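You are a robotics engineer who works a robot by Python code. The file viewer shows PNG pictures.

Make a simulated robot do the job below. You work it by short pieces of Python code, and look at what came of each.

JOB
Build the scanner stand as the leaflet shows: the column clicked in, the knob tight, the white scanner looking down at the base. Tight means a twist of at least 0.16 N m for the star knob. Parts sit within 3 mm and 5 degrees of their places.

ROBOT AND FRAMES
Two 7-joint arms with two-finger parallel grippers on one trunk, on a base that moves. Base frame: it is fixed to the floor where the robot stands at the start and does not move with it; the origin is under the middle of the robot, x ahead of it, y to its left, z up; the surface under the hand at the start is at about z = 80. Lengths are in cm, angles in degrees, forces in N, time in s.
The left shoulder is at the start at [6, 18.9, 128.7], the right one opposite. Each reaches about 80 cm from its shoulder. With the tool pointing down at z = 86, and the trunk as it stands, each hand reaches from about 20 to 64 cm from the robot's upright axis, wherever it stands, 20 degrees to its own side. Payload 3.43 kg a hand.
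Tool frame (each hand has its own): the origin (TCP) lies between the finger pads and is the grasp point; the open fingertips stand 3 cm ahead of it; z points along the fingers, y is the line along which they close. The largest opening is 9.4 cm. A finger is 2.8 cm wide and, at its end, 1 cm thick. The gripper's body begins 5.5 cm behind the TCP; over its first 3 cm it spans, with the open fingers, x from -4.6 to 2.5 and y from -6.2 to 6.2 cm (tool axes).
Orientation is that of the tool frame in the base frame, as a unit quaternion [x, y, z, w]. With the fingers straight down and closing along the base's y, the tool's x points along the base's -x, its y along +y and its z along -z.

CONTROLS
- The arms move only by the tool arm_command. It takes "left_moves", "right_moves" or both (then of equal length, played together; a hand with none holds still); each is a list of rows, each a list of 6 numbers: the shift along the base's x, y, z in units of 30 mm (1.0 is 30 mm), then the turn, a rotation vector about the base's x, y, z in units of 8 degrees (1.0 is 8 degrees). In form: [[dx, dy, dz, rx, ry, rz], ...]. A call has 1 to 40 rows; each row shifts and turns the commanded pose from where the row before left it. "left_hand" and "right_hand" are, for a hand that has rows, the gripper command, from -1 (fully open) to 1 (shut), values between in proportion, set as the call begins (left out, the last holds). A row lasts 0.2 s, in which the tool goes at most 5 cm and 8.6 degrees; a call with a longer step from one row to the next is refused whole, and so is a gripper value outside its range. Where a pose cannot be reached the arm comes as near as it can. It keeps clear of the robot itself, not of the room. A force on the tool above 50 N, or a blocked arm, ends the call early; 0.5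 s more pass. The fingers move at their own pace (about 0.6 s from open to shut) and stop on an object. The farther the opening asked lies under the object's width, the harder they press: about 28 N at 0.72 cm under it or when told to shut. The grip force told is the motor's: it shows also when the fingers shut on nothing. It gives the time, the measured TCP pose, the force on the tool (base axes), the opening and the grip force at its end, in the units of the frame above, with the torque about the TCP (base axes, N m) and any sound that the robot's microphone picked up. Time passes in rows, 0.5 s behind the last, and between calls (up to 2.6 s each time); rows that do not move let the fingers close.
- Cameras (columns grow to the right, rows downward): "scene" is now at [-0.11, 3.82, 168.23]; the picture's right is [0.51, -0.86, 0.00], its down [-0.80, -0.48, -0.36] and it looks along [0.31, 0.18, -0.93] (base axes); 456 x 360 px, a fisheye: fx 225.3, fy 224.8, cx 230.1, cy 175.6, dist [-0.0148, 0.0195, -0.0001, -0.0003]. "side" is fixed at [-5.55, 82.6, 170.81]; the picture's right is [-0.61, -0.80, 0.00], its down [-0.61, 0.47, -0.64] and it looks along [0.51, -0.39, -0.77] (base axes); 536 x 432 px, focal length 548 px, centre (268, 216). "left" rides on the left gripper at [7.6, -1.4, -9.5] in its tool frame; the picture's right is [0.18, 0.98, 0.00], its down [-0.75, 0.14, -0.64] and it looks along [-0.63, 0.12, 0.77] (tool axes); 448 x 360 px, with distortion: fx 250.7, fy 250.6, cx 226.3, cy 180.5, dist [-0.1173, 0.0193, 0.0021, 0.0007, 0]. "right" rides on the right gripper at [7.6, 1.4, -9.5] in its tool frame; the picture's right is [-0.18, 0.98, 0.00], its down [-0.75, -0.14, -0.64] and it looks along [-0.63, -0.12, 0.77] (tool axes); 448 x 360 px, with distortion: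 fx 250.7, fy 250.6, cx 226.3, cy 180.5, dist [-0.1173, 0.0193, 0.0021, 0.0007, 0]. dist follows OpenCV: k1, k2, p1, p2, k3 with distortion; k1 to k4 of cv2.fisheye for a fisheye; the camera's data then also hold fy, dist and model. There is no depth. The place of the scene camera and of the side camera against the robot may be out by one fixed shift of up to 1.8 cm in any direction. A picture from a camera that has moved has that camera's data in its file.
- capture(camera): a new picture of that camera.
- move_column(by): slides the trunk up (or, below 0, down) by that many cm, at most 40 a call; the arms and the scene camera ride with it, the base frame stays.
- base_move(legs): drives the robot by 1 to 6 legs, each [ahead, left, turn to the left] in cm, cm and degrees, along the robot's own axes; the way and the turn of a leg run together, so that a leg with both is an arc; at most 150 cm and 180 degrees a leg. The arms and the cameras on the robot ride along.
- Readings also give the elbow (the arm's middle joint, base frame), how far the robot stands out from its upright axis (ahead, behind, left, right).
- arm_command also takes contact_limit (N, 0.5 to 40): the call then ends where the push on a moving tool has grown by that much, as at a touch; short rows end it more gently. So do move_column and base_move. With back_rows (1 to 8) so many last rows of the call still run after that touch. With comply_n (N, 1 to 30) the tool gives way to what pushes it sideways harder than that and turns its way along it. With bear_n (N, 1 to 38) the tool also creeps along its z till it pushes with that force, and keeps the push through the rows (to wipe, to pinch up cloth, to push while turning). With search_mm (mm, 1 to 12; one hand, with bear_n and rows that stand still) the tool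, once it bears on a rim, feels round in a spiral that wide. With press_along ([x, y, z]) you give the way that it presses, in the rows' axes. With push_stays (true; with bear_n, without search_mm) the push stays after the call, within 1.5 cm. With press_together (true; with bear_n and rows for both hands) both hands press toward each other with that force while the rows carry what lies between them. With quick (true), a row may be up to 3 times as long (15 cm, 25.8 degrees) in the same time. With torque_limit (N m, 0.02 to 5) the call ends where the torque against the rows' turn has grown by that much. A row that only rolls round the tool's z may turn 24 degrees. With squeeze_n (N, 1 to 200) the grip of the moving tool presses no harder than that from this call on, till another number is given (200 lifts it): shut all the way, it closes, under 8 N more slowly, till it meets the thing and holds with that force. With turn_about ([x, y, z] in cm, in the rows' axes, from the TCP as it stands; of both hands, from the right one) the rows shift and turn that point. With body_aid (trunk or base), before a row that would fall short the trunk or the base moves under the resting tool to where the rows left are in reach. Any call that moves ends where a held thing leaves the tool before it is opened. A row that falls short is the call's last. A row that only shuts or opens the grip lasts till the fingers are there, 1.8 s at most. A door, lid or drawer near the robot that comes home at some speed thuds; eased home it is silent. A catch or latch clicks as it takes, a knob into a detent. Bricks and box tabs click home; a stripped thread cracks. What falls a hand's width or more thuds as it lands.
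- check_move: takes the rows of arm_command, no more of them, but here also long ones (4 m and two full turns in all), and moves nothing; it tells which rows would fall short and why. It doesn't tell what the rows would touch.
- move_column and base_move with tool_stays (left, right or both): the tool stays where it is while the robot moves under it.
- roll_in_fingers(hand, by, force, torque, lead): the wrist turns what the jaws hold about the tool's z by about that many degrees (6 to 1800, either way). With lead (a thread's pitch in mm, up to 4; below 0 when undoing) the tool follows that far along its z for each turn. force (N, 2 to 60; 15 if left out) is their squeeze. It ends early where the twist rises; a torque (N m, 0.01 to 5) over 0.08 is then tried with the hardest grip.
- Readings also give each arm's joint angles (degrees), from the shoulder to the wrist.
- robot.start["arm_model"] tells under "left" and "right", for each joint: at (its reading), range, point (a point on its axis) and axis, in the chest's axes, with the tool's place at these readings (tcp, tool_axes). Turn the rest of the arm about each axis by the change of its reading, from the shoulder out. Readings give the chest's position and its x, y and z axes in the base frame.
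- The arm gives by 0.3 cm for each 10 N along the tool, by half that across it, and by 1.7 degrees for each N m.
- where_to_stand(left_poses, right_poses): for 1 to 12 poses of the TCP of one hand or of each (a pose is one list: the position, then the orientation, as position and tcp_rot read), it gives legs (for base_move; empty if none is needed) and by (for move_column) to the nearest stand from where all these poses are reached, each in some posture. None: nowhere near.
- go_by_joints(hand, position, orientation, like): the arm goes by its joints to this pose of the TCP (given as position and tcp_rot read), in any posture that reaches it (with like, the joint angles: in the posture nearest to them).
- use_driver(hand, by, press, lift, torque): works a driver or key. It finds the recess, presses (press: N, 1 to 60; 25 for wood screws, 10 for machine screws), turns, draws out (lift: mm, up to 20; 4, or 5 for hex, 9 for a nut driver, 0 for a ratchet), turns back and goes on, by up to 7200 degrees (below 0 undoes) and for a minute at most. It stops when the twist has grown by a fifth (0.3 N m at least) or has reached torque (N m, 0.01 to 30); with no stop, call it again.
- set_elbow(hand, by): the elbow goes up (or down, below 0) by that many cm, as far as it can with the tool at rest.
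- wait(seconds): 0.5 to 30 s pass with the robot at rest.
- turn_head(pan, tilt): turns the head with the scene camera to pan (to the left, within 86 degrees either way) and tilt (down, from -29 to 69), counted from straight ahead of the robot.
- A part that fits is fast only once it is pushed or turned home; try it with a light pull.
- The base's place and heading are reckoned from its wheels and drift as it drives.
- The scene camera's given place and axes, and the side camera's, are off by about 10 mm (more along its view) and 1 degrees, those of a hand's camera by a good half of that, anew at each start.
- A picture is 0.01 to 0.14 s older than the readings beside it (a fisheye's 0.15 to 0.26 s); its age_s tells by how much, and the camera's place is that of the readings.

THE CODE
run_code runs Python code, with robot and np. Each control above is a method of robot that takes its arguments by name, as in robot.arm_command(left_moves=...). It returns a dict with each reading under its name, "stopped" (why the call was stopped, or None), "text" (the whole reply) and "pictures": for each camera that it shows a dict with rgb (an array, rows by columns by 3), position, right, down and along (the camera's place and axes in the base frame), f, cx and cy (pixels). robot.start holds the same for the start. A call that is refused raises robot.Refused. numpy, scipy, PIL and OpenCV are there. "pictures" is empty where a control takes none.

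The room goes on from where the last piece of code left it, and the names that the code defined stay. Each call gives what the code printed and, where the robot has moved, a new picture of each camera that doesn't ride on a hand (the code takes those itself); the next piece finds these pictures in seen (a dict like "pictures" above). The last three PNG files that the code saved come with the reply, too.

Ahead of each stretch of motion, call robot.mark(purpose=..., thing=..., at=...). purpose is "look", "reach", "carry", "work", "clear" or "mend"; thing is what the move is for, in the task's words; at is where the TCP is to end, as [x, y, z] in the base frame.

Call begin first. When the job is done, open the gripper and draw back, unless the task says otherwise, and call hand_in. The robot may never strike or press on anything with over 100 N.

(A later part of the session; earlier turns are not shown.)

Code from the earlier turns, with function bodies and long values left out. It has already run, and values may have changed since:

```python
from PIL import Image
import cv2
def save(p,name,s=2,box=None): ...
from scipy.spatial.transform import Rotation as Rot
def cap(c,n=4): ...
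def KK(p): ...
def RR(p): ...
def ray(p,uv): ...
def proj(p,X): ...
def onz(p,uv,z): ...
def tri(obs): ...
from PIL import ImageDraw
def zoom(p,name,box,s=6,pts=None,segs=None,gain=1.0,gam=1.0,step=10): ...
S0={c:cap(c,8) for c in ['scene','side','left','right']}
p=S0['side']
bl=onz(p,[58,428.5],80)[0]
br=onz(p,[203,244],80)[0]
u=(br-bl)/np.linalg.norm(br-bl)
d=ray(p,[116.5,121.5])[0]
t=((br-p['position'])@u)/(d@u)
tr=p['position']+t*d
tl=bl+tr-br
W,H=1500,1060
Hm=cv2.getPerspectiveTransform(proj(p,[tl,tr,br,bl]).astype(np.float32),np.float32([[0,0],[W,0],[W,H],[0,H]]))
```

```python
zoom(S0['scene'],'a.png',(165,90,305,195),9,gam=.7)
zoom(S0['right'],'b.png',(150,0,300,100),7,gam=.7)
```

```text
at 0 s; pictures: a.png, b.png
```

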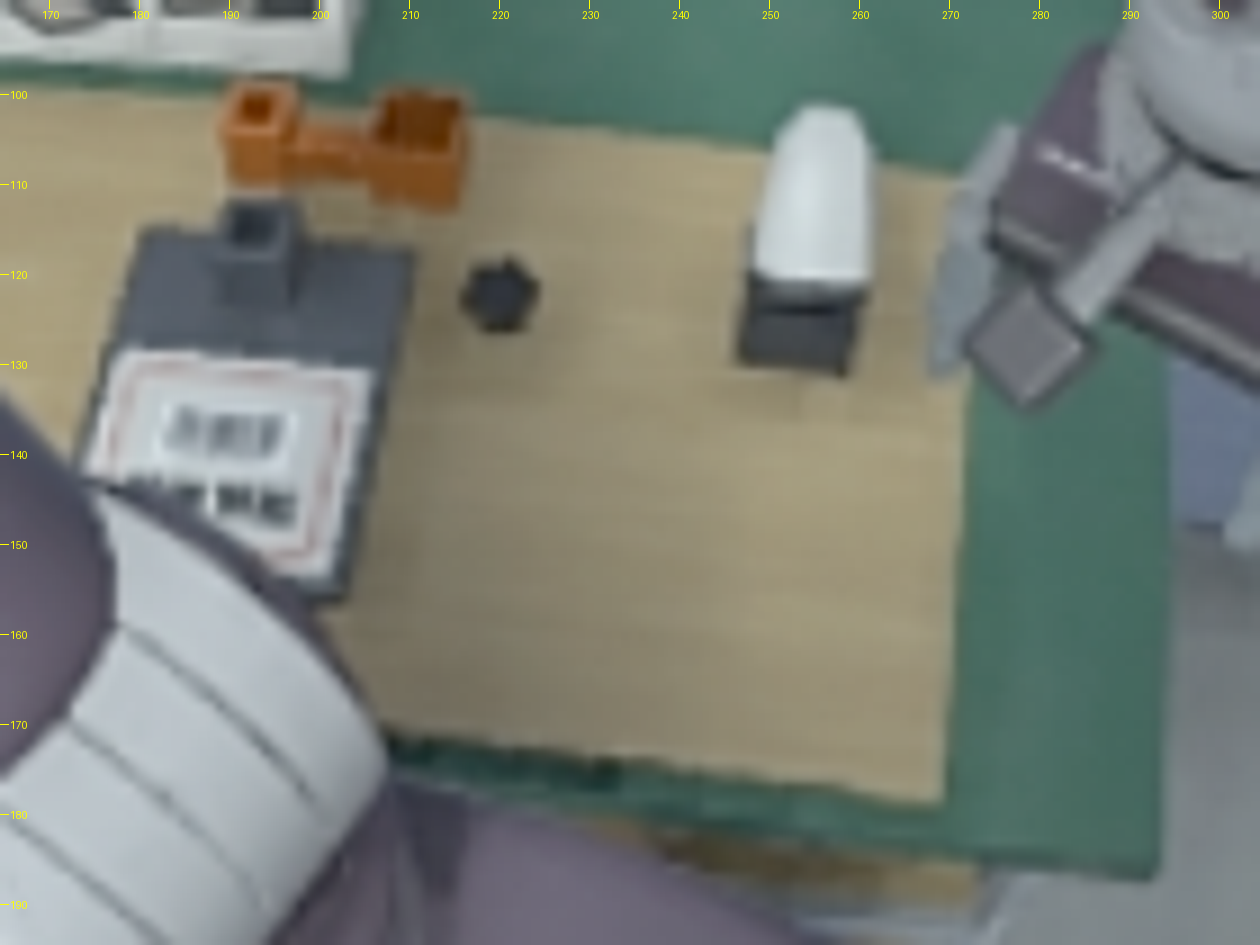

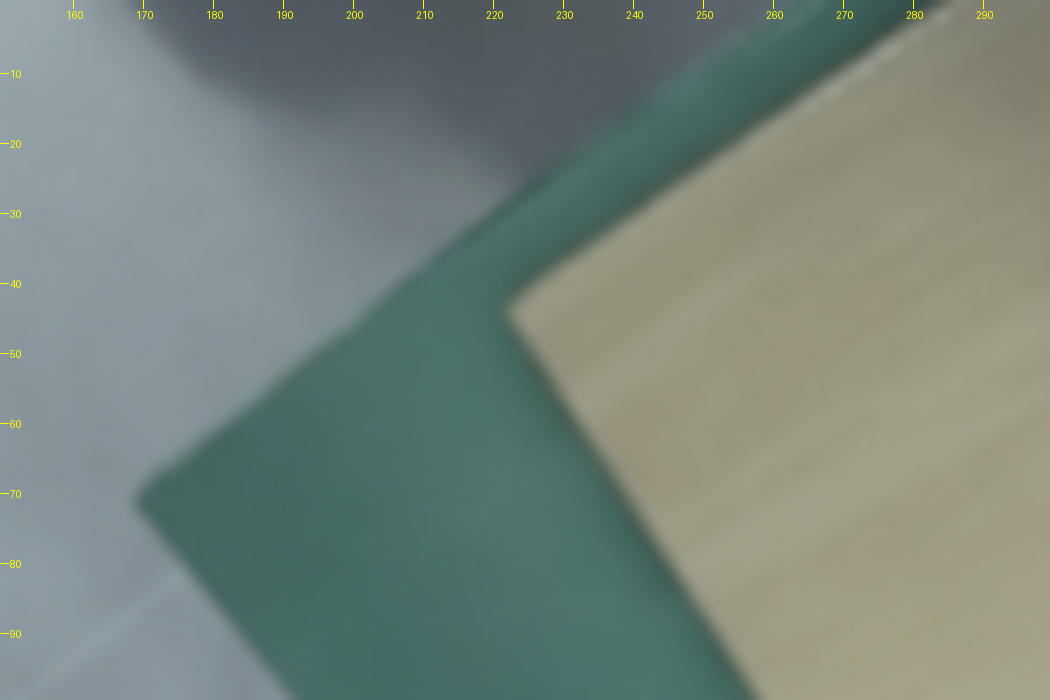

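```python
from scipy.optimize import least_squares
st=robot.start
def tag(p,cam,r):
    p['cam']=cam
    if cam in('left','right'):
        p['tcp']=np.array(r[cam+'_position'],float); p['R']=Rot.from_quat(r[cam+'_tcp_rot']).as_matrix()
    return p
V={'s0':tag(S0['side'],'side',st),'c0':tag(S0['scene'],'scene',st),'l0':tag(S0['left'],'left',st),'r0':tag(S0['right'],'right',st)}
for k in('l0','r0'):
    p=V[k]; print(p['R'].T@(p['position']-p['tcp']), RR(p)@p['R'])
def corr(p,Q):
    c=p['cam']; q=dict(p); dt=np.array([Q[c+'_t'+a] for a in'xyz']); dr=np.radians([Q[c+'_r'+a] for a in'xyz'])
    if c in('left','right'): dt=p['R']@dt; dr=p['R']@dr
    M=Rot.from_rotvec(dr).as_matrix()
    q['position']=p['position']+dt
    for k in('right','down','along'): q[k]=M@p[k]
    return q
Q={};PR={}
def par(n,v,s=None):
    Q[n]=v; PR[n]=(v,s if s else 30)
for c in('left','right','side','scene'):
    for a in'xyz':
        par(c+'_t'+a,0,.35 if c in('left','right') else 1.1); par(c+'_r'+a,0,.4 if c in('left','right') else .7)
par('z0',80.5,2)
def obj(n,x,y,yaw=23.6): par(n+'x',x);par(n+'y',y);par(n+'w',yaw)
def ev(e,Q): return e if not isinstance(e,str) else eval(e,{},Q)
def pt(Q,o,a,b,z):
    w=np.radians(Q[o+'w']); a,b,z=ev(a,Q),ev(b,Q),ev(z,Q)
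    return np.array([Q[o+'x']+a*np.cos(w)-b*np.sin(w),Q[o+'y']+a*np.sin(w)+b*np.cos(w),z])
obj('bd',37,44);obj('so',46,48);obj('co',34,74);obj('ch',34,74);obj('sl',25,64);obj('sh',25,64);obj('ar',52,52);obj('kn',52,36);obj('sc',58,22)
PR['knw']=(23.6,.1)
for n,v in dict(bda=18,bdb=37,bf=4,bn=16,bb=7,bh=1,lf=4,ln=15,lb=6.4,rf=5,rn=14,rb=5.4,soo=2,soi=1.1,soh=5,cow_=1,coh=17,cho=2.3,chh=2.5,slo=1.5,sli=1.1,slh=9,sho=2.6,shh=1.5,aro=1.7,ari=1.1,arh=4.5,cud=8,cua=2.2,cub=2.2,cuh=4.5,knh=2.5,sca=3,scb=3,sch=3.5).items(): par(n,v)
SQ={'board':('bd','bda','-bda','bdb','-bdb','z0'),
'plate':('so','bf','-bn','bb','-bb','z0+bh'),'plate0':('so','bf','-bn','bb','-bb','z0'),
'label':('so','-lf','-ln','lb','-lb','z0+bh'),'red':('so','-rf','-rn','rb','-rb','z0+bh')}
def sq(n,o,h,z,hb=None): SQ[n]=(o,h,'-'+h,hb or h,'-'+(hb or h),z)
sq('sockO','so','soo','z0+soh');sq('sockI','so','soi','z0+soh');sq('sockB','so','soo','z0+bh')
sq('colT','co','cow_','z0+coh');sq('chT','ch','cho','z0+chh');sq('chB','ch','cho','z0')
sq('slO','sl','slo','z0+slh');sq('slI','sl','sli','z0+slh');sq('shT','sh','sho','z0+shh');sq('shB','sh','sho','z0')
sq('hubO','ar','aro','z0+arh');sq('hubI','ar','ari','z0+arh');sq('hubB','ar','aro','z0')
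SQ['cupT']=('ar','cua','-cua','-cud+cub','-cud-cub','z0+cuh');SQ['cupB']=SQ['cupT'][:5]+('z0',)
sq('scT','sc','sca','z0+sch','scb');sq('scB','sc','sca','z0','scb')
sq('colM','co','cow_','z0+chh');sq('slM','sl','slo','z0+shh')
def cn(n,s):
    o,ap,am,bp,bm,z=SQ[n]; return (o,ap if s[0]=='+' else am,bp if s[1]=='+' else bm,z)
OB=[]
def add(v,n,sig=.5,**k):
    for s,uv in k.items(): OB.append((v,cn(n,s.replace('p','+').replace('m','-')),uv,sig,n+s))
add('s0','board',pp=(93.3,406.5),pm=(295,141.7));add('s0','plate',pp=(236.5,295.5),pm=(274.5,239.5));add('s0','label',pp=(276,309.3),pm=(308,257.3));add('s0','red',pp=(284,307),pm=(310.3,264.3))
add('s0','sockO',pp=(254.5,261.5),mp=(273,270),mm=(283.5,254.7),pm=(265,247));add('s0','sockI',pp=(261,259.8),mp=(271.3,264.8),mm=(277.3,256.5),pm=(267,251.7));add('s0','sockB',mp=(273,283.5),pp=(254.7,274.7))
add('s0','colT',pp=(162.5,345.7),mp=(173.8,351),mm=(182,340.3),pm=(171.3,334.6));add('s0','chT',pp=(166.5,395),mp=(190,408.5),mm=(207,384));add('s0','chB',mp=(193,416.3),pp=(169.7,402.5),mm=(208.8,391.5))
add('s0','slO',pp=(263.7,365.3),mp=(280.5,373.7),mm=(290,358.3),pm=(273.2,349.5));add('s0','slI',pp=(266.7,364.3),mp=(279.8,371),mm=(287,359),pm=(274,352.3));add('s0','shT',pp=(254.7,390.3));add('s0','shB',pp=(255,396))
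add('s0','cupT',pp=(232,224),mp=(250.3,231.3),mm=(262.3,216),pm=(244.7,209));add('s0','cupB',mp=(251.5,247),mm=(263,231))
add('s0','hubO',pp=(212.3,254.3),mp=(226.7,260),mm=(236,247),pm=(222,241));add('s0','hubI',pp=(217.5,252),mp=(226.3,256.2),mm=(232,249),pm=(223.3,245.3));add('s0','hubB',mp=(229,275.5),pp=(214.8,268.5))
add('s0','scT',pp=(302.3,174),mp=(329,183.5));add('s0','scB',pp=(302.3,185.7),mp=(328,196),mm=(339.7,178))
add('s0','colM',1,mp=(188.3,397.5))
add('l0','board',pp=(287.3,209.3),mp=(265,45.5));add('l0','slO',mm=(157.7,163.8),mp=(176.3,159.7),pp=(184,174.7),pm=(165.5,179))
add('l0','shB',mp=(189.7,116.7),mm=(162.5,123.7));add('l0','shT',mm=(159.3,130),pp=(196,149));add('l0','chB',mm=(224,168.3),mp=(247,163.7));add('l0','chT',pp=(252,192),pm=(229.7,196))
add('l0','plate',1,pp=(153,205.5),mm=(43.3,145));add('l0','plate0',1,mp=(109.5,123.5));add('l0','label',mm=(47.5,147.5));add('l0','red',mm=(55.5,151))
add('r0','board',mm=(221.7,44),pm=(306.5,178));add('r0','plate',pm=(422.5,83.7));add('r0','label',pm=(420.7,44.7));add('r0','red',pm=(426.3,35.3));add('r0','cupT',mm=(429,109.5),pm=(431.3,127));add('r0','cupB',mm=(414,99.5),mp=(435,89));add('r0','scB',mp=(333.7,107))
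add('c0','board',mm=(269.3,179));add('c0','plate',pm=(210.7,117.3),pp=(180.3,114.7),mm=(202.7,155.5));add('c0','label',pm=(205.7,130.5));add('c0','scB',mp=(246.3,129.8),mm=(258.7,131.3));add('c0','cupB',mm=(215.3,113.2));add('c0','hubB',mp=(190,110))
for v,uv in(('s0',(299,224.7)),('r0',(399.7,85)),('c0',(220,122))): OB.append((v,('kn',0,0,'z0+knh'),uv,.5,'knob'))
EX=[lambda Q:(Q['cox']-Q['chx'])/.1,lambda Q:(Q['coy']-Q['chy'])/.1,lambda Q:(Q['slx']-Q['shx'])/.1,lambda Q:(Q['sly']-Q['shy'])/.1]
def solve(show=True):
    names=list(Q)
    def res(x):
        q=dict(zip(names,x)); r=[]
        for v in V:
            ob=[o for o in OB if o[0]==v]
            if not ob: continue
            X=np.array([pt(q,*o[1]) for o in ob]); r+=list(((proj(corr(V[v],q),X)-np.array([o[2] for o in ob]))/np.array([o[3] for o in ob])[:,None]).ravel())
        r+=[(q[n]-PR[n][0])/PR[n][1] for n in names]
        for f in EX: r+=list(np.atleast_1d(f(q)))
        return np.array(r)
    s=least_squares(res,[Q[n] for n in names],loss='soft_l1',f_scale=2)
    sd=np.sqrt(np.diag(np.linalg.inv(s.jac.T@s.jac)))
    Q.update(zip(names,s.x))
    if show:
        print('cost',s.cost,len(s.fun)); print(', '.join(f'{n}={Q[n]:.2f}±{e:.2f}' for n,e in zip(names,sd)))
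        for o in OB:
            e=proj(corr(V[o[0]],Q),pt(Q,*o[1]))[0]-o[2]
            if np.abs(e).max()>2.2*o[3]: print(o[0],o[4],e)
solve()
```

```text
[ 7.56 -1.44 -9.3 ] [[ 0.19  0.98  0.  ]
 [-0.75  0.14 -0.64]
 [-0.63  0.12  0.77]]
[ 7.54  1.44 -9.34] [[-0.18  0.98 -0.  ]
 [-0.75 -0.14 -0.64]
 [-0.63 -0.12  0.77]]
cost 36.277239948927104 293
left_tx=-0.02±0.29, left_rx=-0.43±0.19, left_ty=0.21±0.33, left_ry=-0.10±0.30, left_tz=-0.19±0.29, left_rz=0.26±0.27, right_tx=0.01±0.30, right_rx=-0.20±0.30, right_ty=-0.11±0.33, right_ry=-0.11±0.29, right_tz=-0.05±0.29, right_rz=-0.11±0.26, side_tx=0.13±0.44, side_rx=0.45±0.19, side_ty=-0.32±0.49, side_ry=-0.24±0.25, side_tz=-1.57±0.57, side_rz=0.31±0.26, scene_tx=-0.17±0.76, scene_rx=-0.90±0.47, scene_ty=-0.66±0.83, scene_ry=0.46±0.48, scene_tz=-0.81±0.75, scene_rz=0.52±0.35, z0=79.87±0.52, bdx=37.25±0.37, bdy=45.20±0.31, bdw=23.93±0.24, sox=41.90±0.40, soy=47.28±0.32, sow=23.87±0.34, cox=30.85±0.37, coy=72.31±0.40, cow=23.51±1.64, chx=30.87±0.37, chy=72.30±0.41, chw=23.71±0.60, slx=23.02±0.33, sly=60.01±0.33, slw=24.03±0.75, shx=23.04±0.32, shy=59.99±0.34, shw=23.69±0.74, arx=48.97±0.45, ary=52.53±0.35, arw=23.85±0.46, knx=46.70±0.43, kny=36.03±0.33, knw=23.60±0.10, scx=54.85±0.49, scy=23.06±0.37, scw=24.00±0.92, bda=18.15±0.17, bdb=36.40±0.30, bf=2.81±0.08, bn=17.23±0.21, bb=7.42±0.08, bh=1.50±0.11, lf=5.01±0.08, ln=16.59±0.22, lb=6.57±0.08, rf=6.11±0.09, rn=15.46±0.21, rb=5.38±0.07, soo=1.96±0.04, soi=1.10±0.04, soh=6.03±0.14, cow_=0.94±0.03, coh=19.67±0.33, cho=2.34±0.03, chh=3.31±0.12, slo=1.47±0.03, sli=1.12±0.03, slh=11.01±0.21, sho=2.60±0.04, shh=2.45±0.15, aro=1.65±0.04, ari=0.97±0.04, arh=5.09±0.14, cud=8.63±0.11, cua=2.09±0.05, cub=2.28±0.04, cuh=4.99±0.11, knh=2.65±0.15, sca=3.15±0.06, scb=3.04±0.08, sch=3.86±0.16
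l0 shTpp [ 1.48 -0.14]
at 0 s; pictures: none, as the robot has not moved
```

```python
R0=Rot.from_quat([0,1,0,0])
def Ry(yaw): return Rot.from_euler('z',yaw,degrees=True)*R0
YW=23.85
A=np.array([np.cos(np.radians(YW)),np.sin(np.radians(YW)),0]);B=np.array([-A[1],A[0],0]);Z=np.array([0,0,1.])
r=robot.capture(camera='left'); print(r.keys()); print(r['text'])
poses=[[30.85,72.3,97,YW],[30.85,72.3,106,YW],[41.9,47.3,106,YW],[23,60,88,YW],[41.9,47.3,112,YW],[49,52.5,83.5,YW+90],[46.7,36,83.2,YW],[54.85,23,90,YW],[34,43.8,114,YW]]
print(robot.where_to_stand(left_poses=[p[:3]+list(Ry(p[3]).as_quat()) for p in poses]))
cur=np.array(st['left_position']);cy=0;rows=[]
for p in poses:
    rows.append(list((np.array(p[:3])-cur)/3)+[0,0,(p[3]-cy)/8]);cur=np.array(p[:3]);cy=p[3]
print(robot.check_move(left_moves=rows)['text'])
```

```text
dict_keys(['stopped', 'text', 'taken', 'pictures'])
taken
{'stopped': None, 'text': 'legs: [[0.0, 15.0, 0.0], [0.0, 0.0, -15.0]]\nby: -10.0', 'legs': [[0.0, 15.0, 0.0], [0.0, 0.0, -15.0]], 'by': -10.0, 'pictures': {}}
left hand would fall short: row 1, 2, 3, 6 (row 1: joint 6 at its end (1 is at the shoulder); short by 4.8 cm and 4.0 degrees; another posture of the arm reaches the last pose; with body_aid the robot looks for a place from which the rows are in reach)
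at 0 s; pictures: scene, side
```

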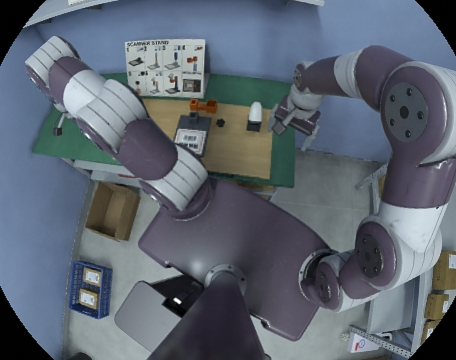

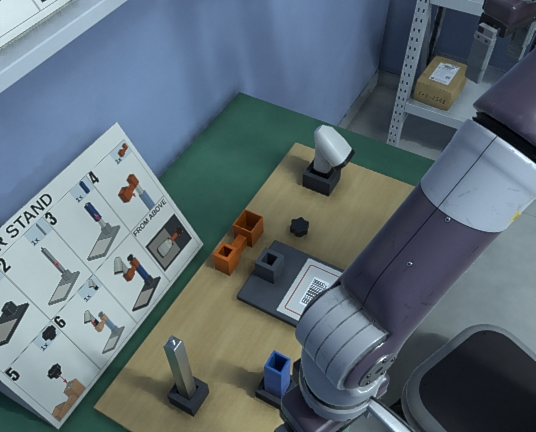

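```python
AB=np.array([A,B,Z])
s0=corr(V['s0'],Q);c0=corr(V['c0'],Q);l0=corr(V['l0'],Q);r0=corr(V['r0'],Q)
print('box',onz(c0,[[137,193],[127,240],[97,182],[86,228]],20)@AB.T)
print('crate',onz(c0,[[111,268],[107,316]],15)@AB.T)
for z in(20,30): print('base',onz(s0,[[402,400],[412,368],[470,326],[500,326]],z))
print('table edge',onz(c0,[[293,187],[35,152]],79)@AB.T)
zoom(c0,'a.png',(20,130,330,360),4,gam=.6,step=20)
zoom(l0,'b.png',(0,0,448,140),3,gam=.6,step=20)
zoom(s0,'c.png',(360,230,536,432),4,gam=.6,step=20)
```

```text
box [[ 33.2   73.01  20.  ]
 [ -1.33  72.96  20.  ]
 [ 36.23 110.65  20.  ]
 [ -0.66 110.07  20.  ]]
crate [[-24.82  84.53  15.  ]
 [-62.53  83.02  15.  ]]
base [[ 18.9   19.24  20.  ]
 [ 23.74  10.19  20.  ]
 [ 22.49 -13.57  20.  ]
 [ 17.02 -20.75  20.  ]]
base [[ 17.27  23.46  30.  ]
 [ 21.78  15.02  30.  ]
 [ 20.62  -7.15  30.  ]
 [ 15.52 -13.85  30.  ]]
table edge [[ 32.04 -20.81  79.  ]
 [ 33.01 123.25  79.  ]]
at 0 s; pictures: a.png, b.png, c.png
```

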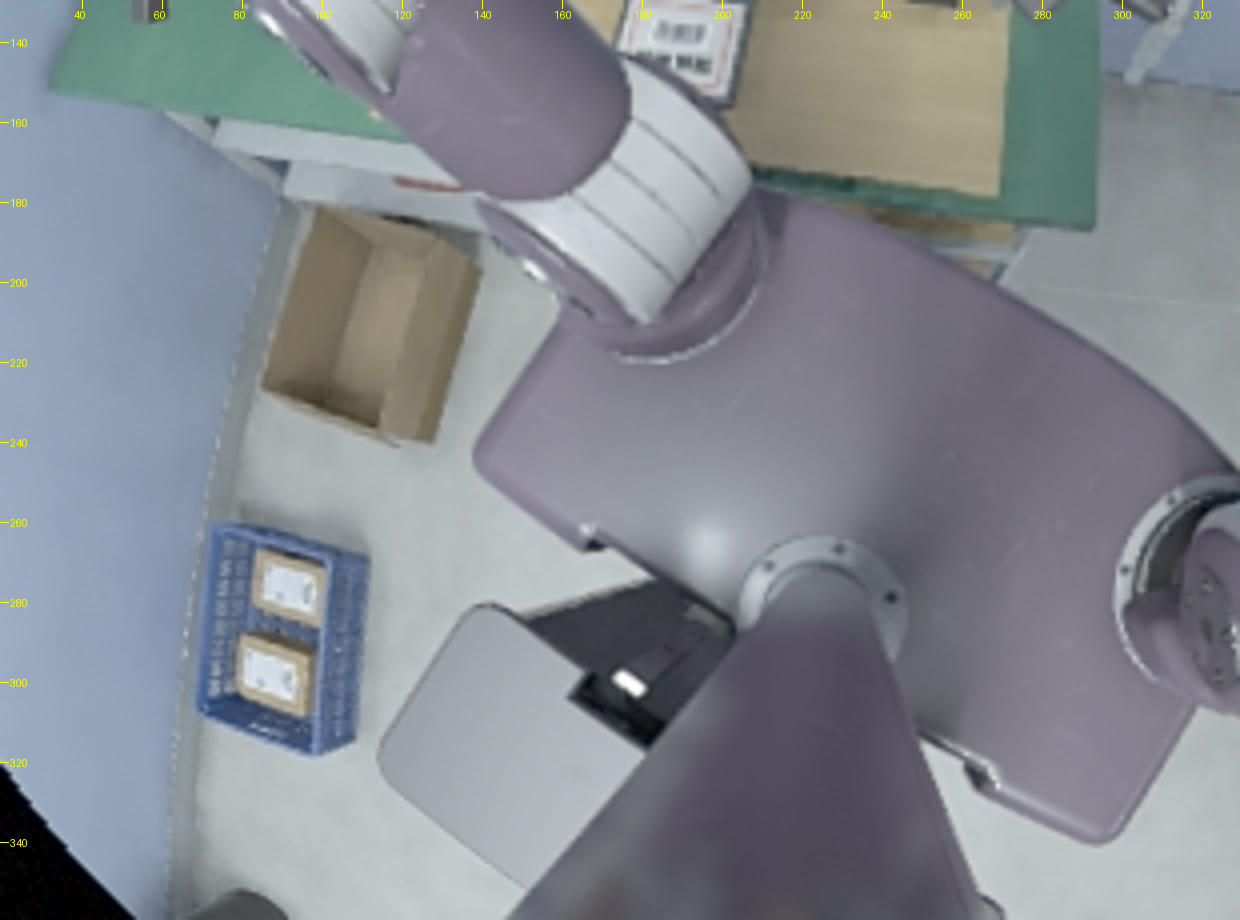

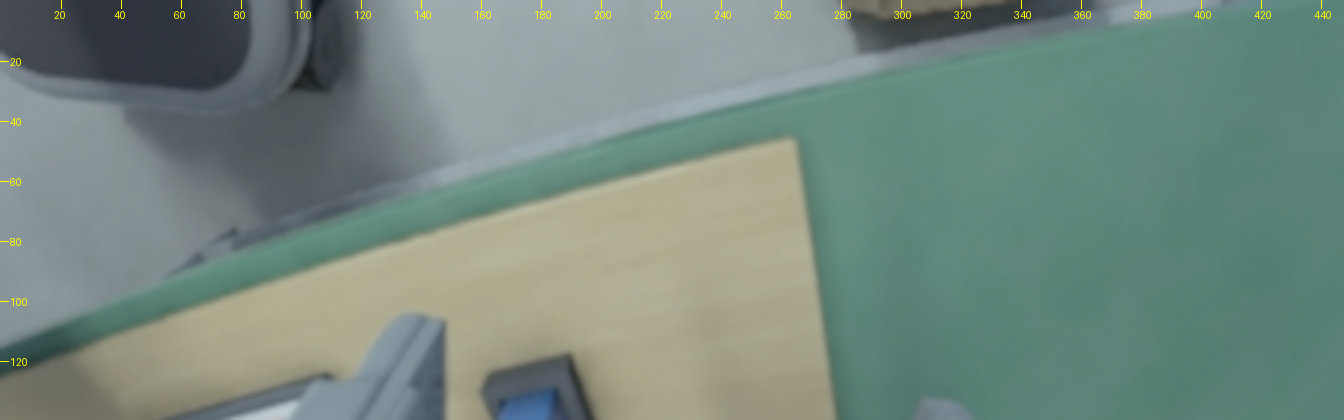

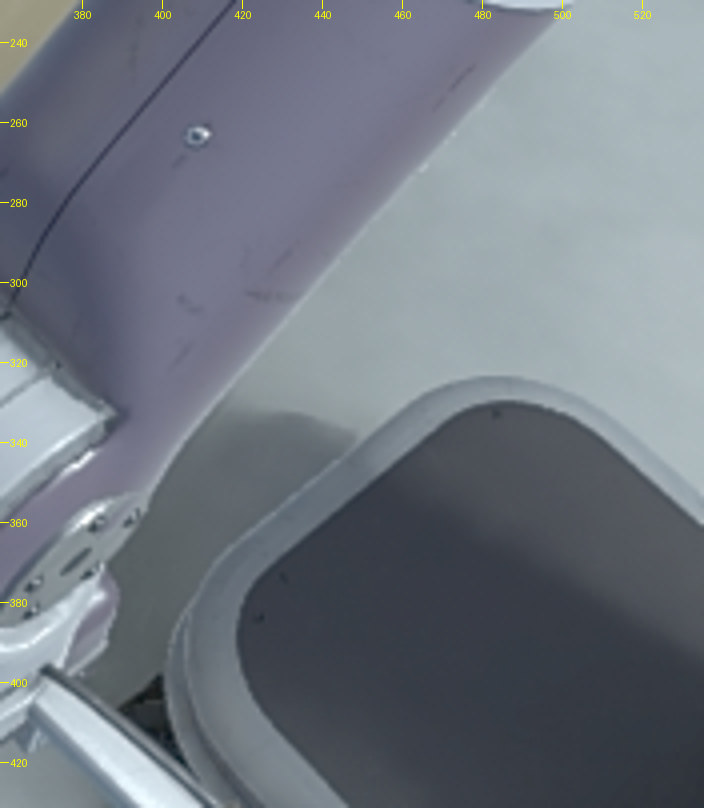

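```python
AM=st['arm_model']['left']
def fk(q,AM=AM):
    R=np.eye(3);t=np.zeros(3);pts=[]
    for i in range(7):
        p=np.array(AM['point'][i]);ax=np.array(AM['axis'][i]);ax/=np.linalg.norm(ax)
        pts.append(R@p+t)
        M=Rot.from_rotvec(ax*np.radians(q[i]-AM['at'][i])).as_matrix()
        t=t+R@(p-M@p);R=R@M
    return R@np.array(AM['tcp'])+t,R@np.array(AM['tool_axes']).T,np.array(pts)
rg=np.array(AM['range'])
def ik(p,R,q0):
    f=lambda q:np.r_[fk(q)[0]-p,Rot.from_matrix(fk(q)[1]@R.T).as_rotvec()*30,(q-q0)*.001]
    s=least_squares(f,np.clip(q0,rg[:,0]+3.1,rg[:,1]-3.1),bounds=(rg[:,0]+3,rg[:,1]-3));return s.x,np.linalg.norm(s.fun[:6])
Rb=Rot.from_euler('z',-15,degrees=True).as_matrix();cb=np.array([-1.5,14.5,128.75]);print(AB@cb)
q=np.array(AM['at'])
for p in poses+[[49,52.5,110,YW+90],[41.9,47.3,116,YW],[23,60,116,YW],[54.85,23,114,YW]]:
    q,e=ik(Rb.T@(np.array(p[:3])-cb),Rb.T@Ry(p[3]).as_matrix(),q);print(p,q.round(0),round(e,2))
# wall shelf front edge
def plane(p,u1,u2): d=ray(p,[u1,u2]);n=np.cross(*d);return n/np.linalg.norm(n)
d1=AB@ray(s0,[60,48])[0];p1=AB@s0['position'];d2=AB@ray(c0,[322,4])[0];p2=AB@c0['position']
t=np.linalg.solve([[d1[0],-d2[0]],[d1[2],-d2[2]]],[p2[0]-p1[0],p2[2]-p1[2]]);print('shelf',p1+t[0]*d1, 'wall',AB@onz(s0,[240,93],79)[0])
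```

```text
[  4.49  13.87 128.75]
[30.85, 72.3, 97, 23.85] [ 77.  55.  21.  72.   0.  33. -38.] 0.0
[30.85, 72.3, 106, 23.85] [ 77.  44.  18.  78.   0.  40. -38.] 0.0
[41.9, 47.3, 106, 23.85] [ 41.  27.  28. 101.   0.  25.  -3.] 0.0
[23, 60, 88, 23.85] [ 79.  53.  34.  93. -19.  -0. -22.] 0.0
[41.9, 47.3, 112, 23.85] [ 42.  22.  20. 105.   0.  33.  -3.] 0.0
[49, 52.5, 83.5, 113.85] [43. 79. 14. 63.  0. 24. 85.] 0.0
[46.7, 36, 83.2, 23.85] [23. 69. 24. 78.  1.  9. 16.] 0.0
[54.85, 23, 90, 23.85] [ 5. 69. 15. 69.  0. 27. 34.] 0.0
[34, 43.8, 114, 23.85] [ 42.  11.  16. 128.   0.  26.  -4.] 0.0
[49, 52.5, 110, 113.85] [43. 42.  7. 90.  0. 41. 85.] 0.0
[41.9, 47.3, 116, 23.85] [ 42.  22.   9. 111.   0.  39.  -3.] 0.0
[23, 60, 116, 23.85] [ 79.  15.  11. 120.   0.  34. -41.] 0.0
[54.85, 23, 114, 23.85] [ 5. 41.  3. 88.  0. 48. 34.] 0.0
shelf [ 67.34  47.9  139.94] wall [ 92.24 -20.58  79.  ]
at 0 s; pictures: none, as the robot has not moved
```

```python
zoom(c0,'a.png',(60,0,360,80),4,step=20)
zoom(s0,'b.png',(0,0,160,120),5,step=20)
```

```text
at 0 s; pictures: a.png, b.png
```

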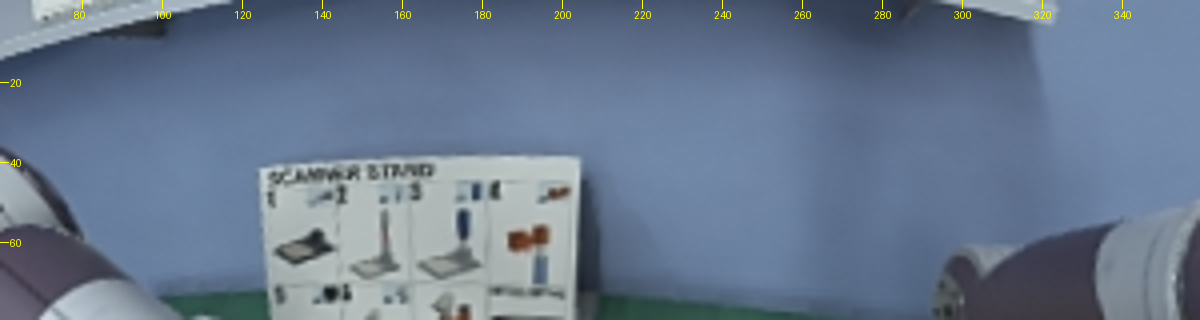

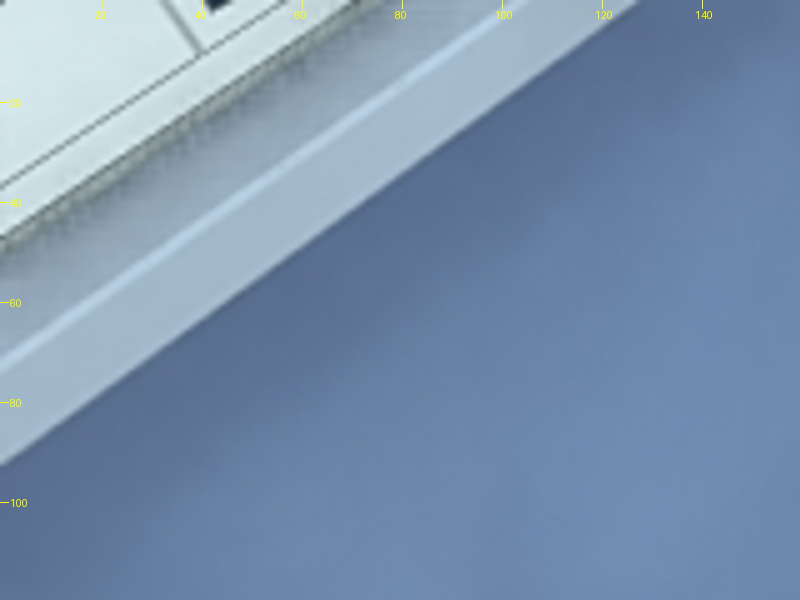

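```python
robot.mark(purpose='look',thing='leaflet on the shelf',at=list(st['left_position']))
r=robot.turn_head(pan=58,tilt=25);print(r['text'])
c1=cap('scene',6)
zoom(c1,'a.png',(0,0,456,360),3,step=40)
zoom(c1,'b.png',(110,50,290,200),7,step=20)
```

```text
time_s: 1.5
left_position: [6.96, 65.09, 110.65]
left_tcp_rot: [0.0, 1.0, -0.001, -0.001]
left_ft_force: [0.3, 0.2, 1.2]
left_moment: [-0.01, 0.0, 0.01]
left_grip_width: 9.41
left_gripper_force: 0.2
left_joint angles: [88.8, 36.7, 17.2, 81.1, -0.1, 45.0, -88.8]
left_elbow: [6.63, 43.61, 147.98]
right_position: [34.51, 5.43, 117.4]
right_tcp_rot: [0.0, 1.0, -0.001, 0.0]
right_ft_force: [-0.2, -0.2, -1.0]
right_moment: [0.01, -0.01, 0.0]
right_grip_width: 9.39
right_gripper_force: 0.0
right_joint angles: [-40.2, 18.7, 13.1, 105.5, 0.0, 42.8, 40.2]
right_elbow: [18.67, -8.37, 155.59]
trunk travel left (down, up): [-85.9, 13.1]
robot x, y, heading: [-0.15, 0.03, -0.1]
stands out: [40.0, 23.0, 71.3, 27.9]
chest position: [0.09, 0.2, 128.75]
chest axes: [[1.0, 0.0, -0.0003], [0.0, 1.0, -0.0021], [0.0003, 0.0021, 1.0]]
head pan, tilt: [58.0, 24.9]
at 2 s; pictures: scene, side, a.png, b.png
```

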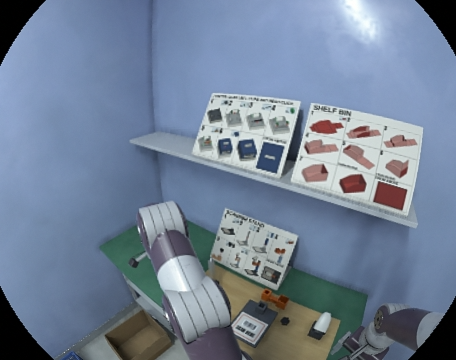

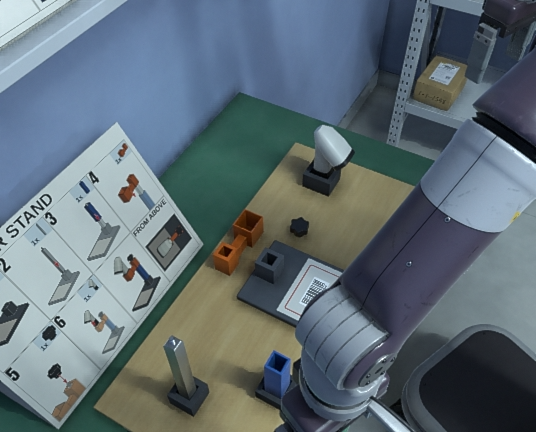

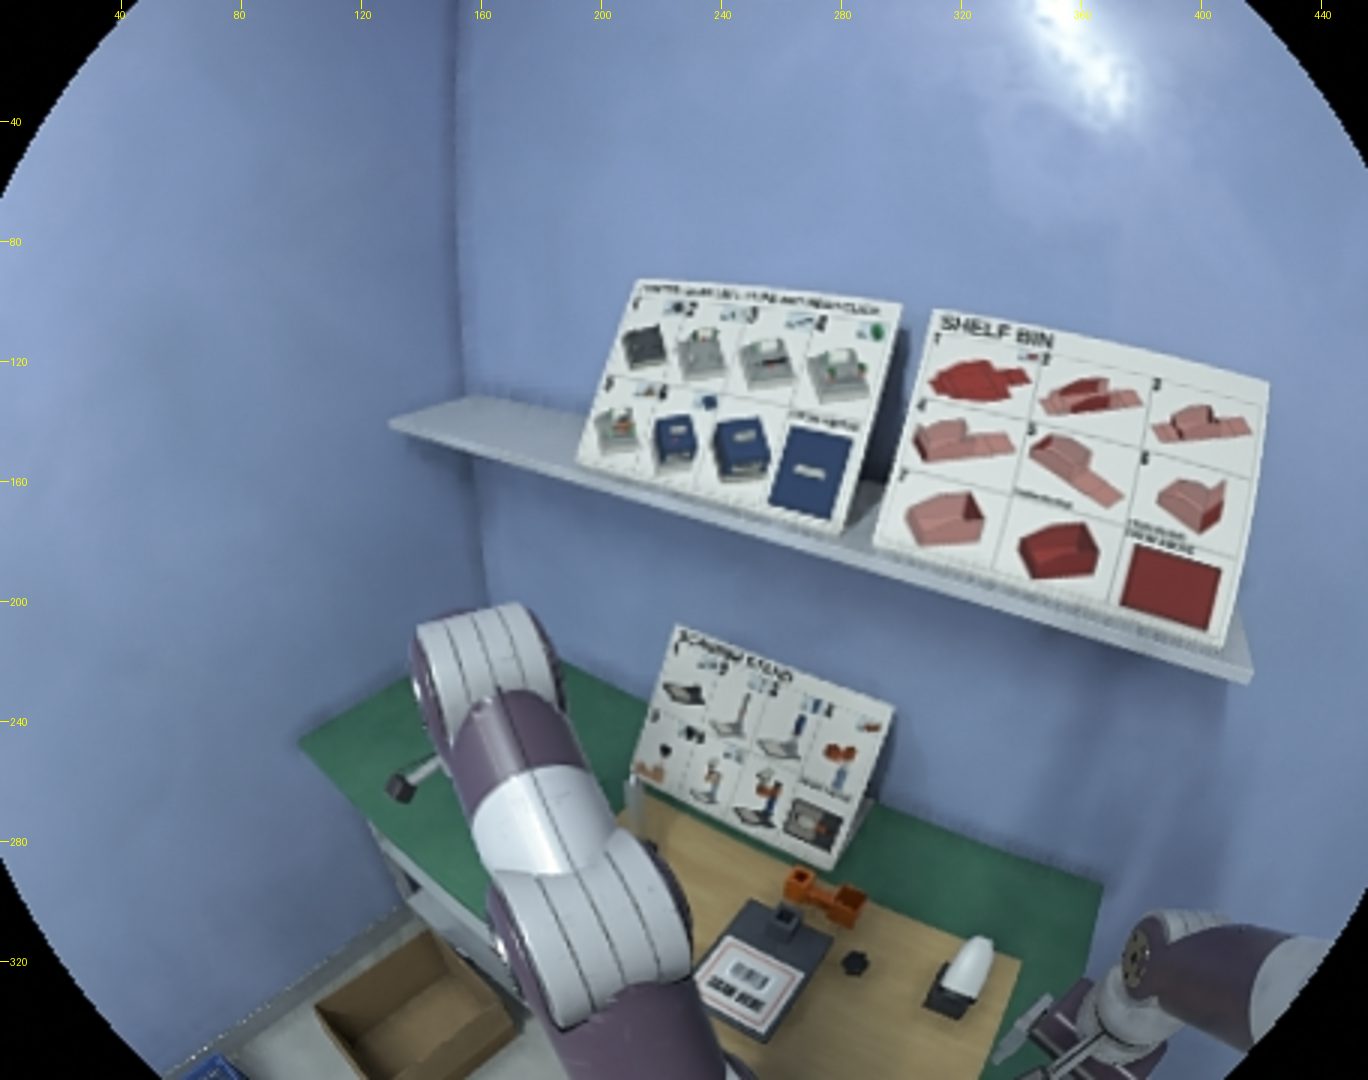

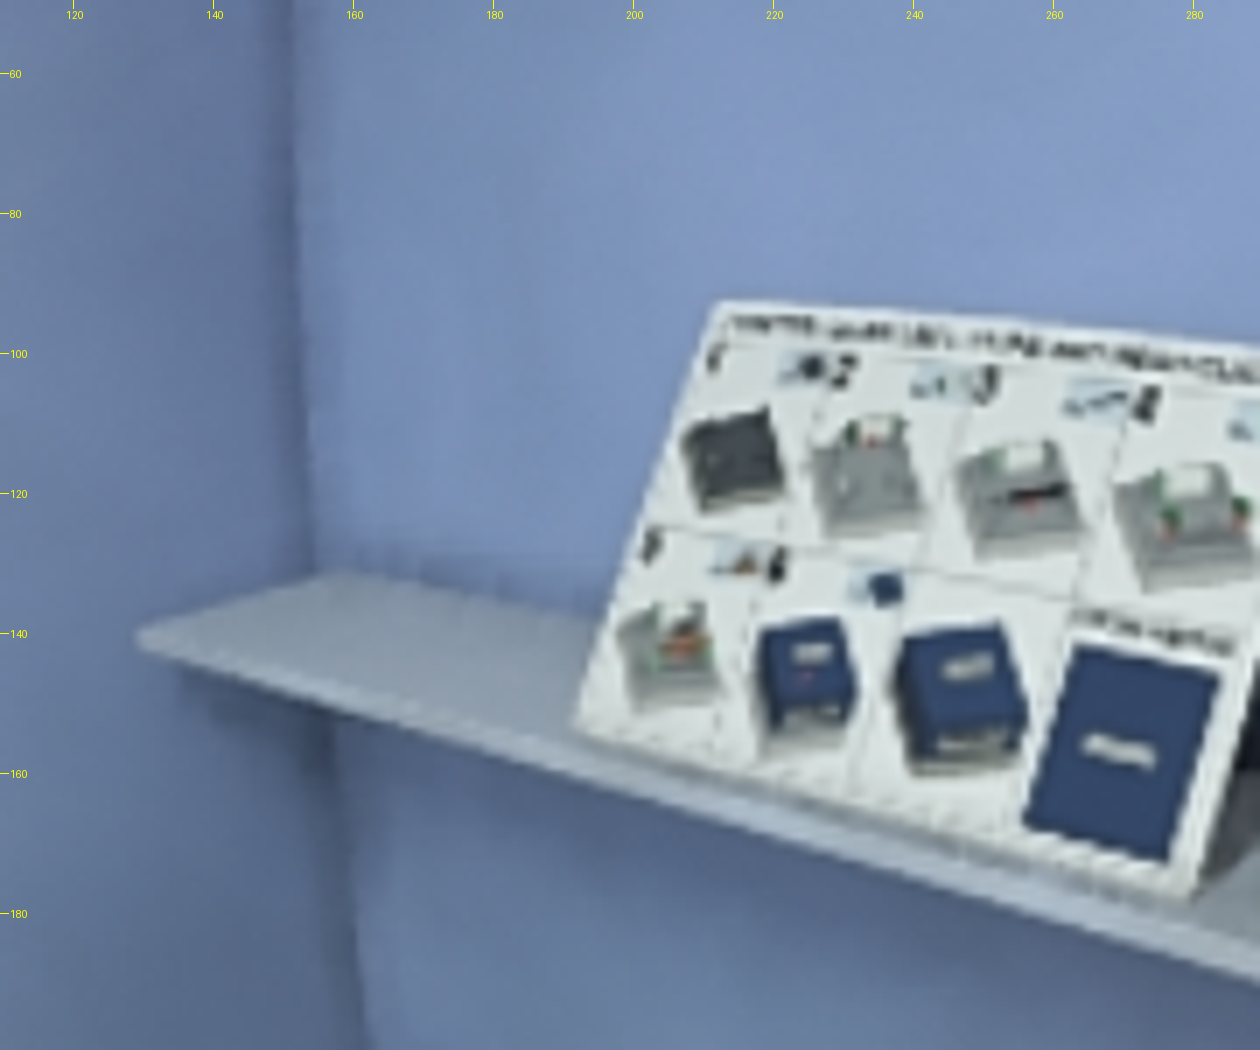

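```python
e=onz(c1,[[191,153],[280,177]],140);k=42.3/np.linalg.norm(e[0]-e[1]);zs=c1['position'][2]+k*(140-c1['position'][2]);print(zs,onz(c1,[[280,186],[416,223]],zs)@AB.T)
robot.mark(purpose='reach',thing='column',at=[22.1,75.6,110.7])
robot.turn_head(pan=48,tilt=55)
# one arc leg: chord (-1.5,14.5) turned back by half the turn
lg=Rot.from_euler('z',7.5,degrees=True).apply([-1.5,14.5,0]);print(lg)
r=robot.base_move(legs=[[float(lg[0]),float(lg[1]),-15]]);print(r['text']);L=r
```

```text
143.41578384274595 [[ 64.76  31.28 143.42]
 [ 65.68 -13.11 143.42]]
[-3.38 14.18  0.  ]
time_s: 4.7
left_position: [21.98, 75.86, 110.41]
left_tcp_rot: [0.13, 0.992, -0.001, -0.002]
left_ft_force: [0.5, -0.7, -0.2]
left_moment: [-0.01, 0.06, 0.01]
left_grip_width: 9.41
left_gripper_force: 0.0
left_joint angles: [88.8, 36.8, 17.2, 81.0, -0.1, 45.1, -88.8]
left_elbow: [15.87, 54.94, 148.08]
right_position: [33.26, 11.32, 117.41]
right_tcp_rot: [0.129, 0.992, -0.001, 0.0]
right_ft_force: [0.6, -0.1, 0.1]
right_moment: [0.03, 0.02, 0.01]
right_grip_width: 9.39
right_gripper_force: 0.1
right_joint angles: [-40.3, 18.7, 13.0, 105.4, 0.0, 42.9, 40.3]
right_elbow: [14.25, 1.72, 155.51]
trunk travel left (down, up): [-85.9, 13.1]
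robot x, y, heading: [-1.32, 14.51, -14.7]
stands out: [40.0, 25.2, 71.5, 27.7]
chest position: [-1.32, 15.17, 128.52]
chest axes: [[0.9665, -0.2565, -0.0004], [0.2565, 0.9665, -0.0036], [0.0013, 0.0034, 1.0]]
head pan, tilt: [48.1, 54.9]
at 5 s; pictures: scene, side
```

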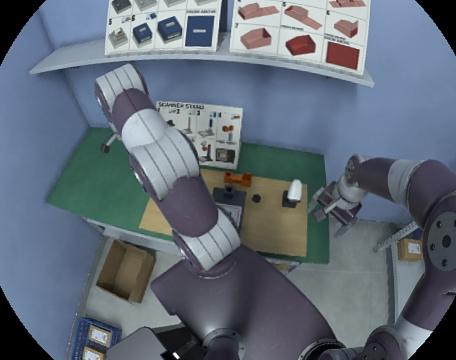

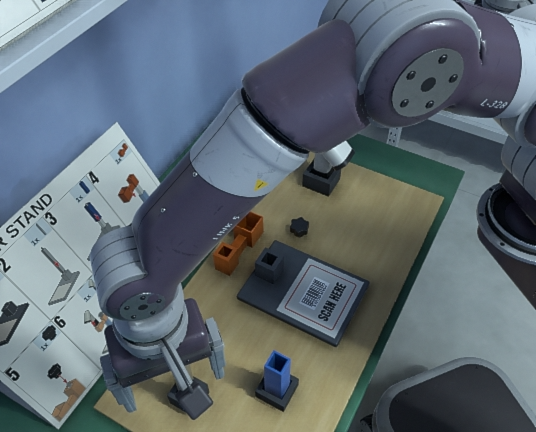

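```python
def shot(name,cam='left',n=5):
    p=cap(cam,n); V[name]=tag(p,cam,L)
    if cam=='left': print(name,'cam in tool',p['R'].T@(p['position']-p['tcp']),'tcp',p['tcp'])
    return p
p=shot('l1')
def edges(n):
    c=[pt(Q,*cn(n,s)) for s in('++','-+','--','+-')]; return [(c[i],c[(i+1)%4]) for i in range(4)]
def E(*ns): return sum([edges(n) for n in ns],[])
zoom(corr(p,Q),'a.png',(0,0,448,300),3,segs=E('colT','chT','chB','slO','shB','label','board'),step=20)
s1=shot('s1','side')
zoom(corr(s1,Q),'b.png',(230,230,400,420),6,gam=.7)
```

```text
l1 cam in tool [ 7.68 -1.42 -9.51] tcp [ 21.98  75.86 110.41]
at 5 s; pictures: a.png, b.png
```

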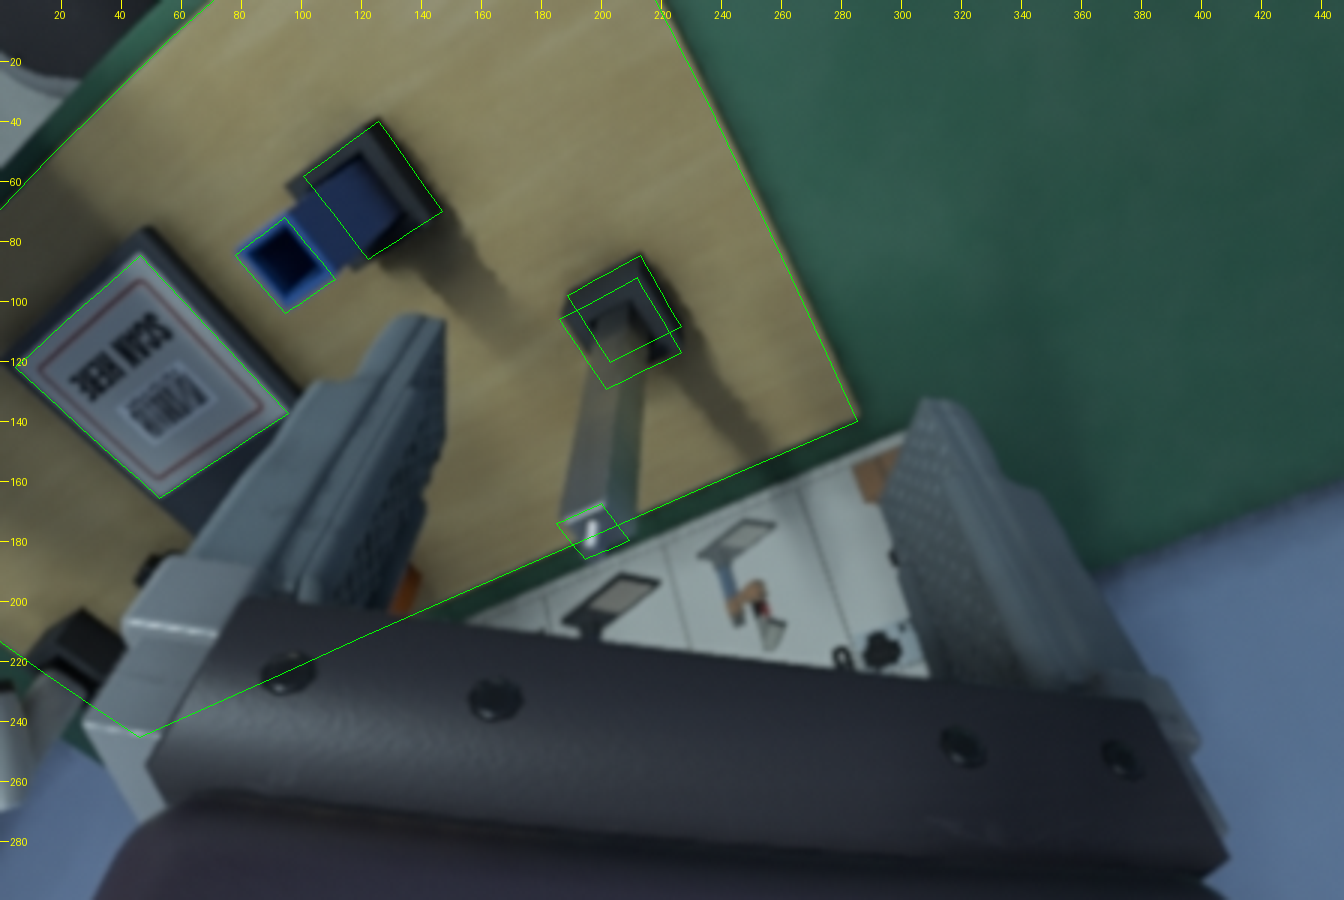

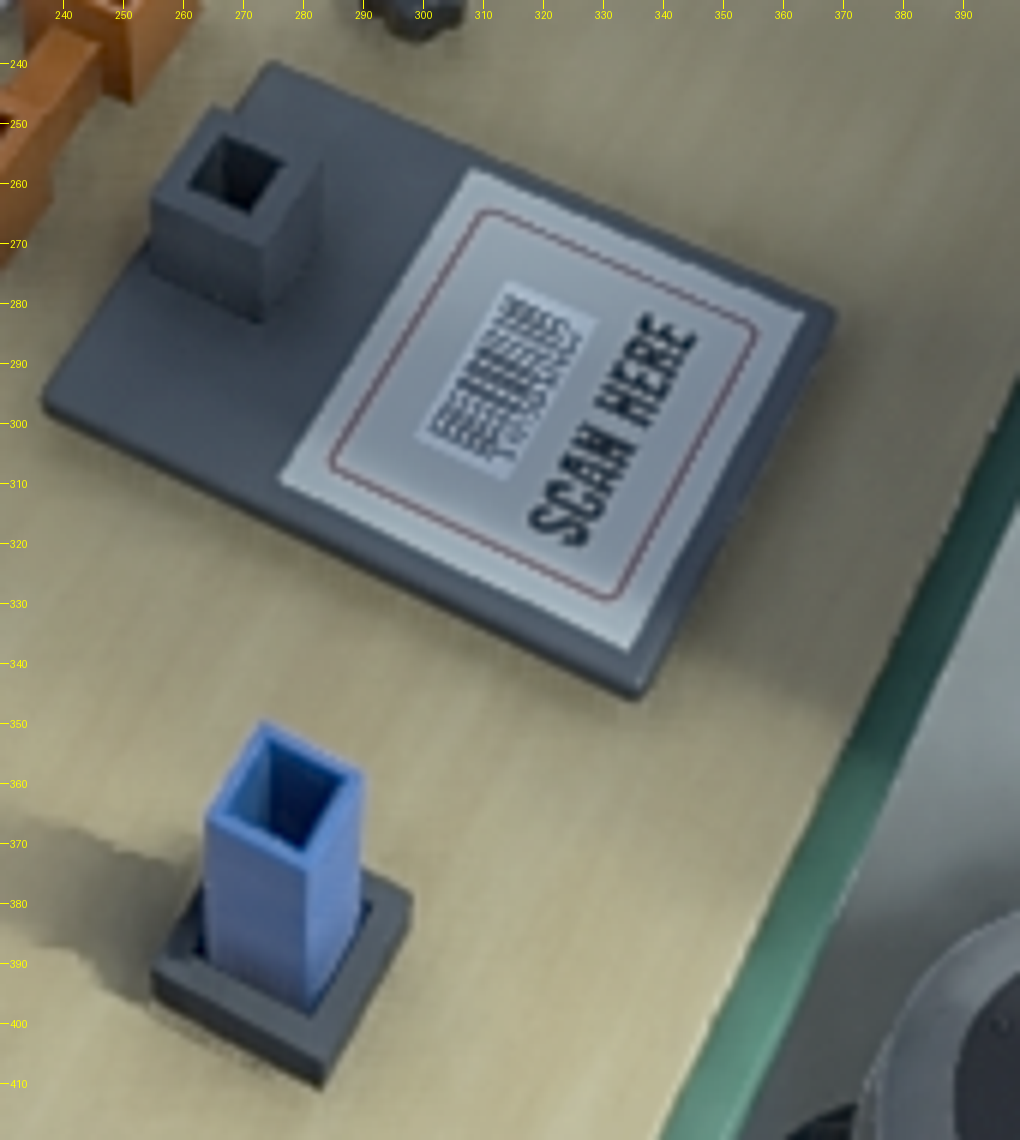

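```python
CMD={'p':np.array(L['left_position'],float),'R':Rot.from_quat(L['left_tcp_rot'])}
def sync():
    CMD['p']=np.array(L['left_position'],float);CMD['R']=Rot.from_quat(L['left_tcp_rot'])
def rep(r):
    R=Rot.from_quat(r['left_tcp_rot']);e=(R*R0.inv()).as_euler('zyx',degrees=True)
    print('t',r['time_s'],'stop:',r['stopped'],'| pos',r['left_position'],'ab',(AB@r['left_position'])[:2],'yaw,ry,rx',e,'| Fab',AB@r['left_ft_force'],'Mab',AB@r['left_moment'],'| w',r['left_grip_width'],r['left_gripper_force'],'| q',r['left_joint angles'])
    known=set(st.keys())|{'sound'}
    for ln in r['text'].split('\n'):
        if ln.split(':')[0] not in st.keys(): print('   >>',ln)
def gw(w): return float(np.clip(1-2*w/9.4,-1,1))
def mkrows(pts,R=None,v=2.6,w=7.5,blend=3.0,rspan=(0,1),n=None):
    pts=[CMD['p']]+[np.array(p,float) for p in pts]
    path=[pts[0]]
    for i in range(1,len(pts)-1):
        a,b,c=pts[i-1:i+2];bl=blend[i-1] if hasattr(blend,'__len__') else blend
        d1=min(bl,np.linalg.norm(b-a)*.5);d2=min(bl,np.linalg.norm(c-b)*.5)
        p0=b-(b-a)/np.linalg.norm(b-a)*d1;p2=b+(c-b)/np.linalg.norm(c-b)*d2
        path+=[(1-t)**2*p0+2*t*(1-t)*b+t*t*p2 for t in np.linspace(0,1,10)]
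    path=np.array(path+[pts[-1]]);s=np.r_[0,np.cumsum(np.linalg.norm(np.diff(path,axis=0),axis=1))]
    rv=np.zeros(3) if R is None else (R*CMD['R'].inv()).as_rotvec(degrees=True)
    def build(n):
        wt=np.minimum(np.minimum(np.arange(n)+1,n-np.arange(n))/2.5,1);u=np.r_[0,np.cumsum(wt)]/wt.sum()
        Pp=np.array([np.interp(u*s[-1],s,path[:,k]) for k in range(3)]).T
        ur=np.clip((u-rspan[0])/(rspan[1]-rspan[0]),0,1)
        return np.diff(Pp,axis=0),np.diff(ur)[:,None]*rv
    for m in([n] if n else range(1,41)):
        dp,dr=build(m)
        if np.linalg.norm(dp,axis=1).max()<=v and np.linalg.norm(dr,axis=1).max()<=w: break
    return np.c_[dp/3,dr/8].tolist(),pts[-1]
def go(pts,R=None,v=2.6,w=7.5,blend=3.0,rspan=(0,1),n=None,hold=0,**kw):
    global L
    if np.ndim(pts)==1: pts=[pts]
    rows,pe=mkrows(pts,R,v,w,blend,rspan,n);rows+=[[0]*6]*hold
    c=robot.check_move(left_moves=rows)['text']
    if 'would fall short' in c: print('NOT MOVED',c);return
    L=robot.arm_command(left_moves=rows,**kw);rep(L)
    CMD['p']=pe
    if R is not None: CMD['R']=R
    if L['stopped']: CMD['p']=np.array(L['left_position'],float)
    return L
tgt=np.array([30.85,72.35,105.5])
robot.mark(purpose='reach',thing='column',at=[30.85,72.35,97.3])
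go(tgt,Ry(YW),left_hand=gw(5.5))
p=shot('l2')
zoom(corr(p,Q),'a.png',(0,0,448,300),3,segs=E('colT','chT','chB','slO','shB','label','board','sockO'),step=20)
zoom(p,'b.png',(180,10,300,170),7,gam=.7)
zoom(V['l1'],'c.png',(0,30,300,195),5,gam=.7)
```

```text
t 7.2 stop: None | pos [30.66, 72.18, 105.78] ab [57.23 53.62] yaw,ry,rx [23.79  0.16  0.2 ] | Fab [-0.23  0.21  0.3 ] Mab [0.01 0.02 0.02] | w 5.49 0.1 | q [77.0, 41.2, 19.8, 79.8, -0.3, 38.9, -38.1]
   >> left joints allow a turn about the tool's z of: [130.0, -210.0]
l2 cam in tool [ 7.65 -1.59 -9.46] tcp [ 30.66  72.18 105.78]
at 7 s; pictures: scene, side, a.png, b.png, c.png
```

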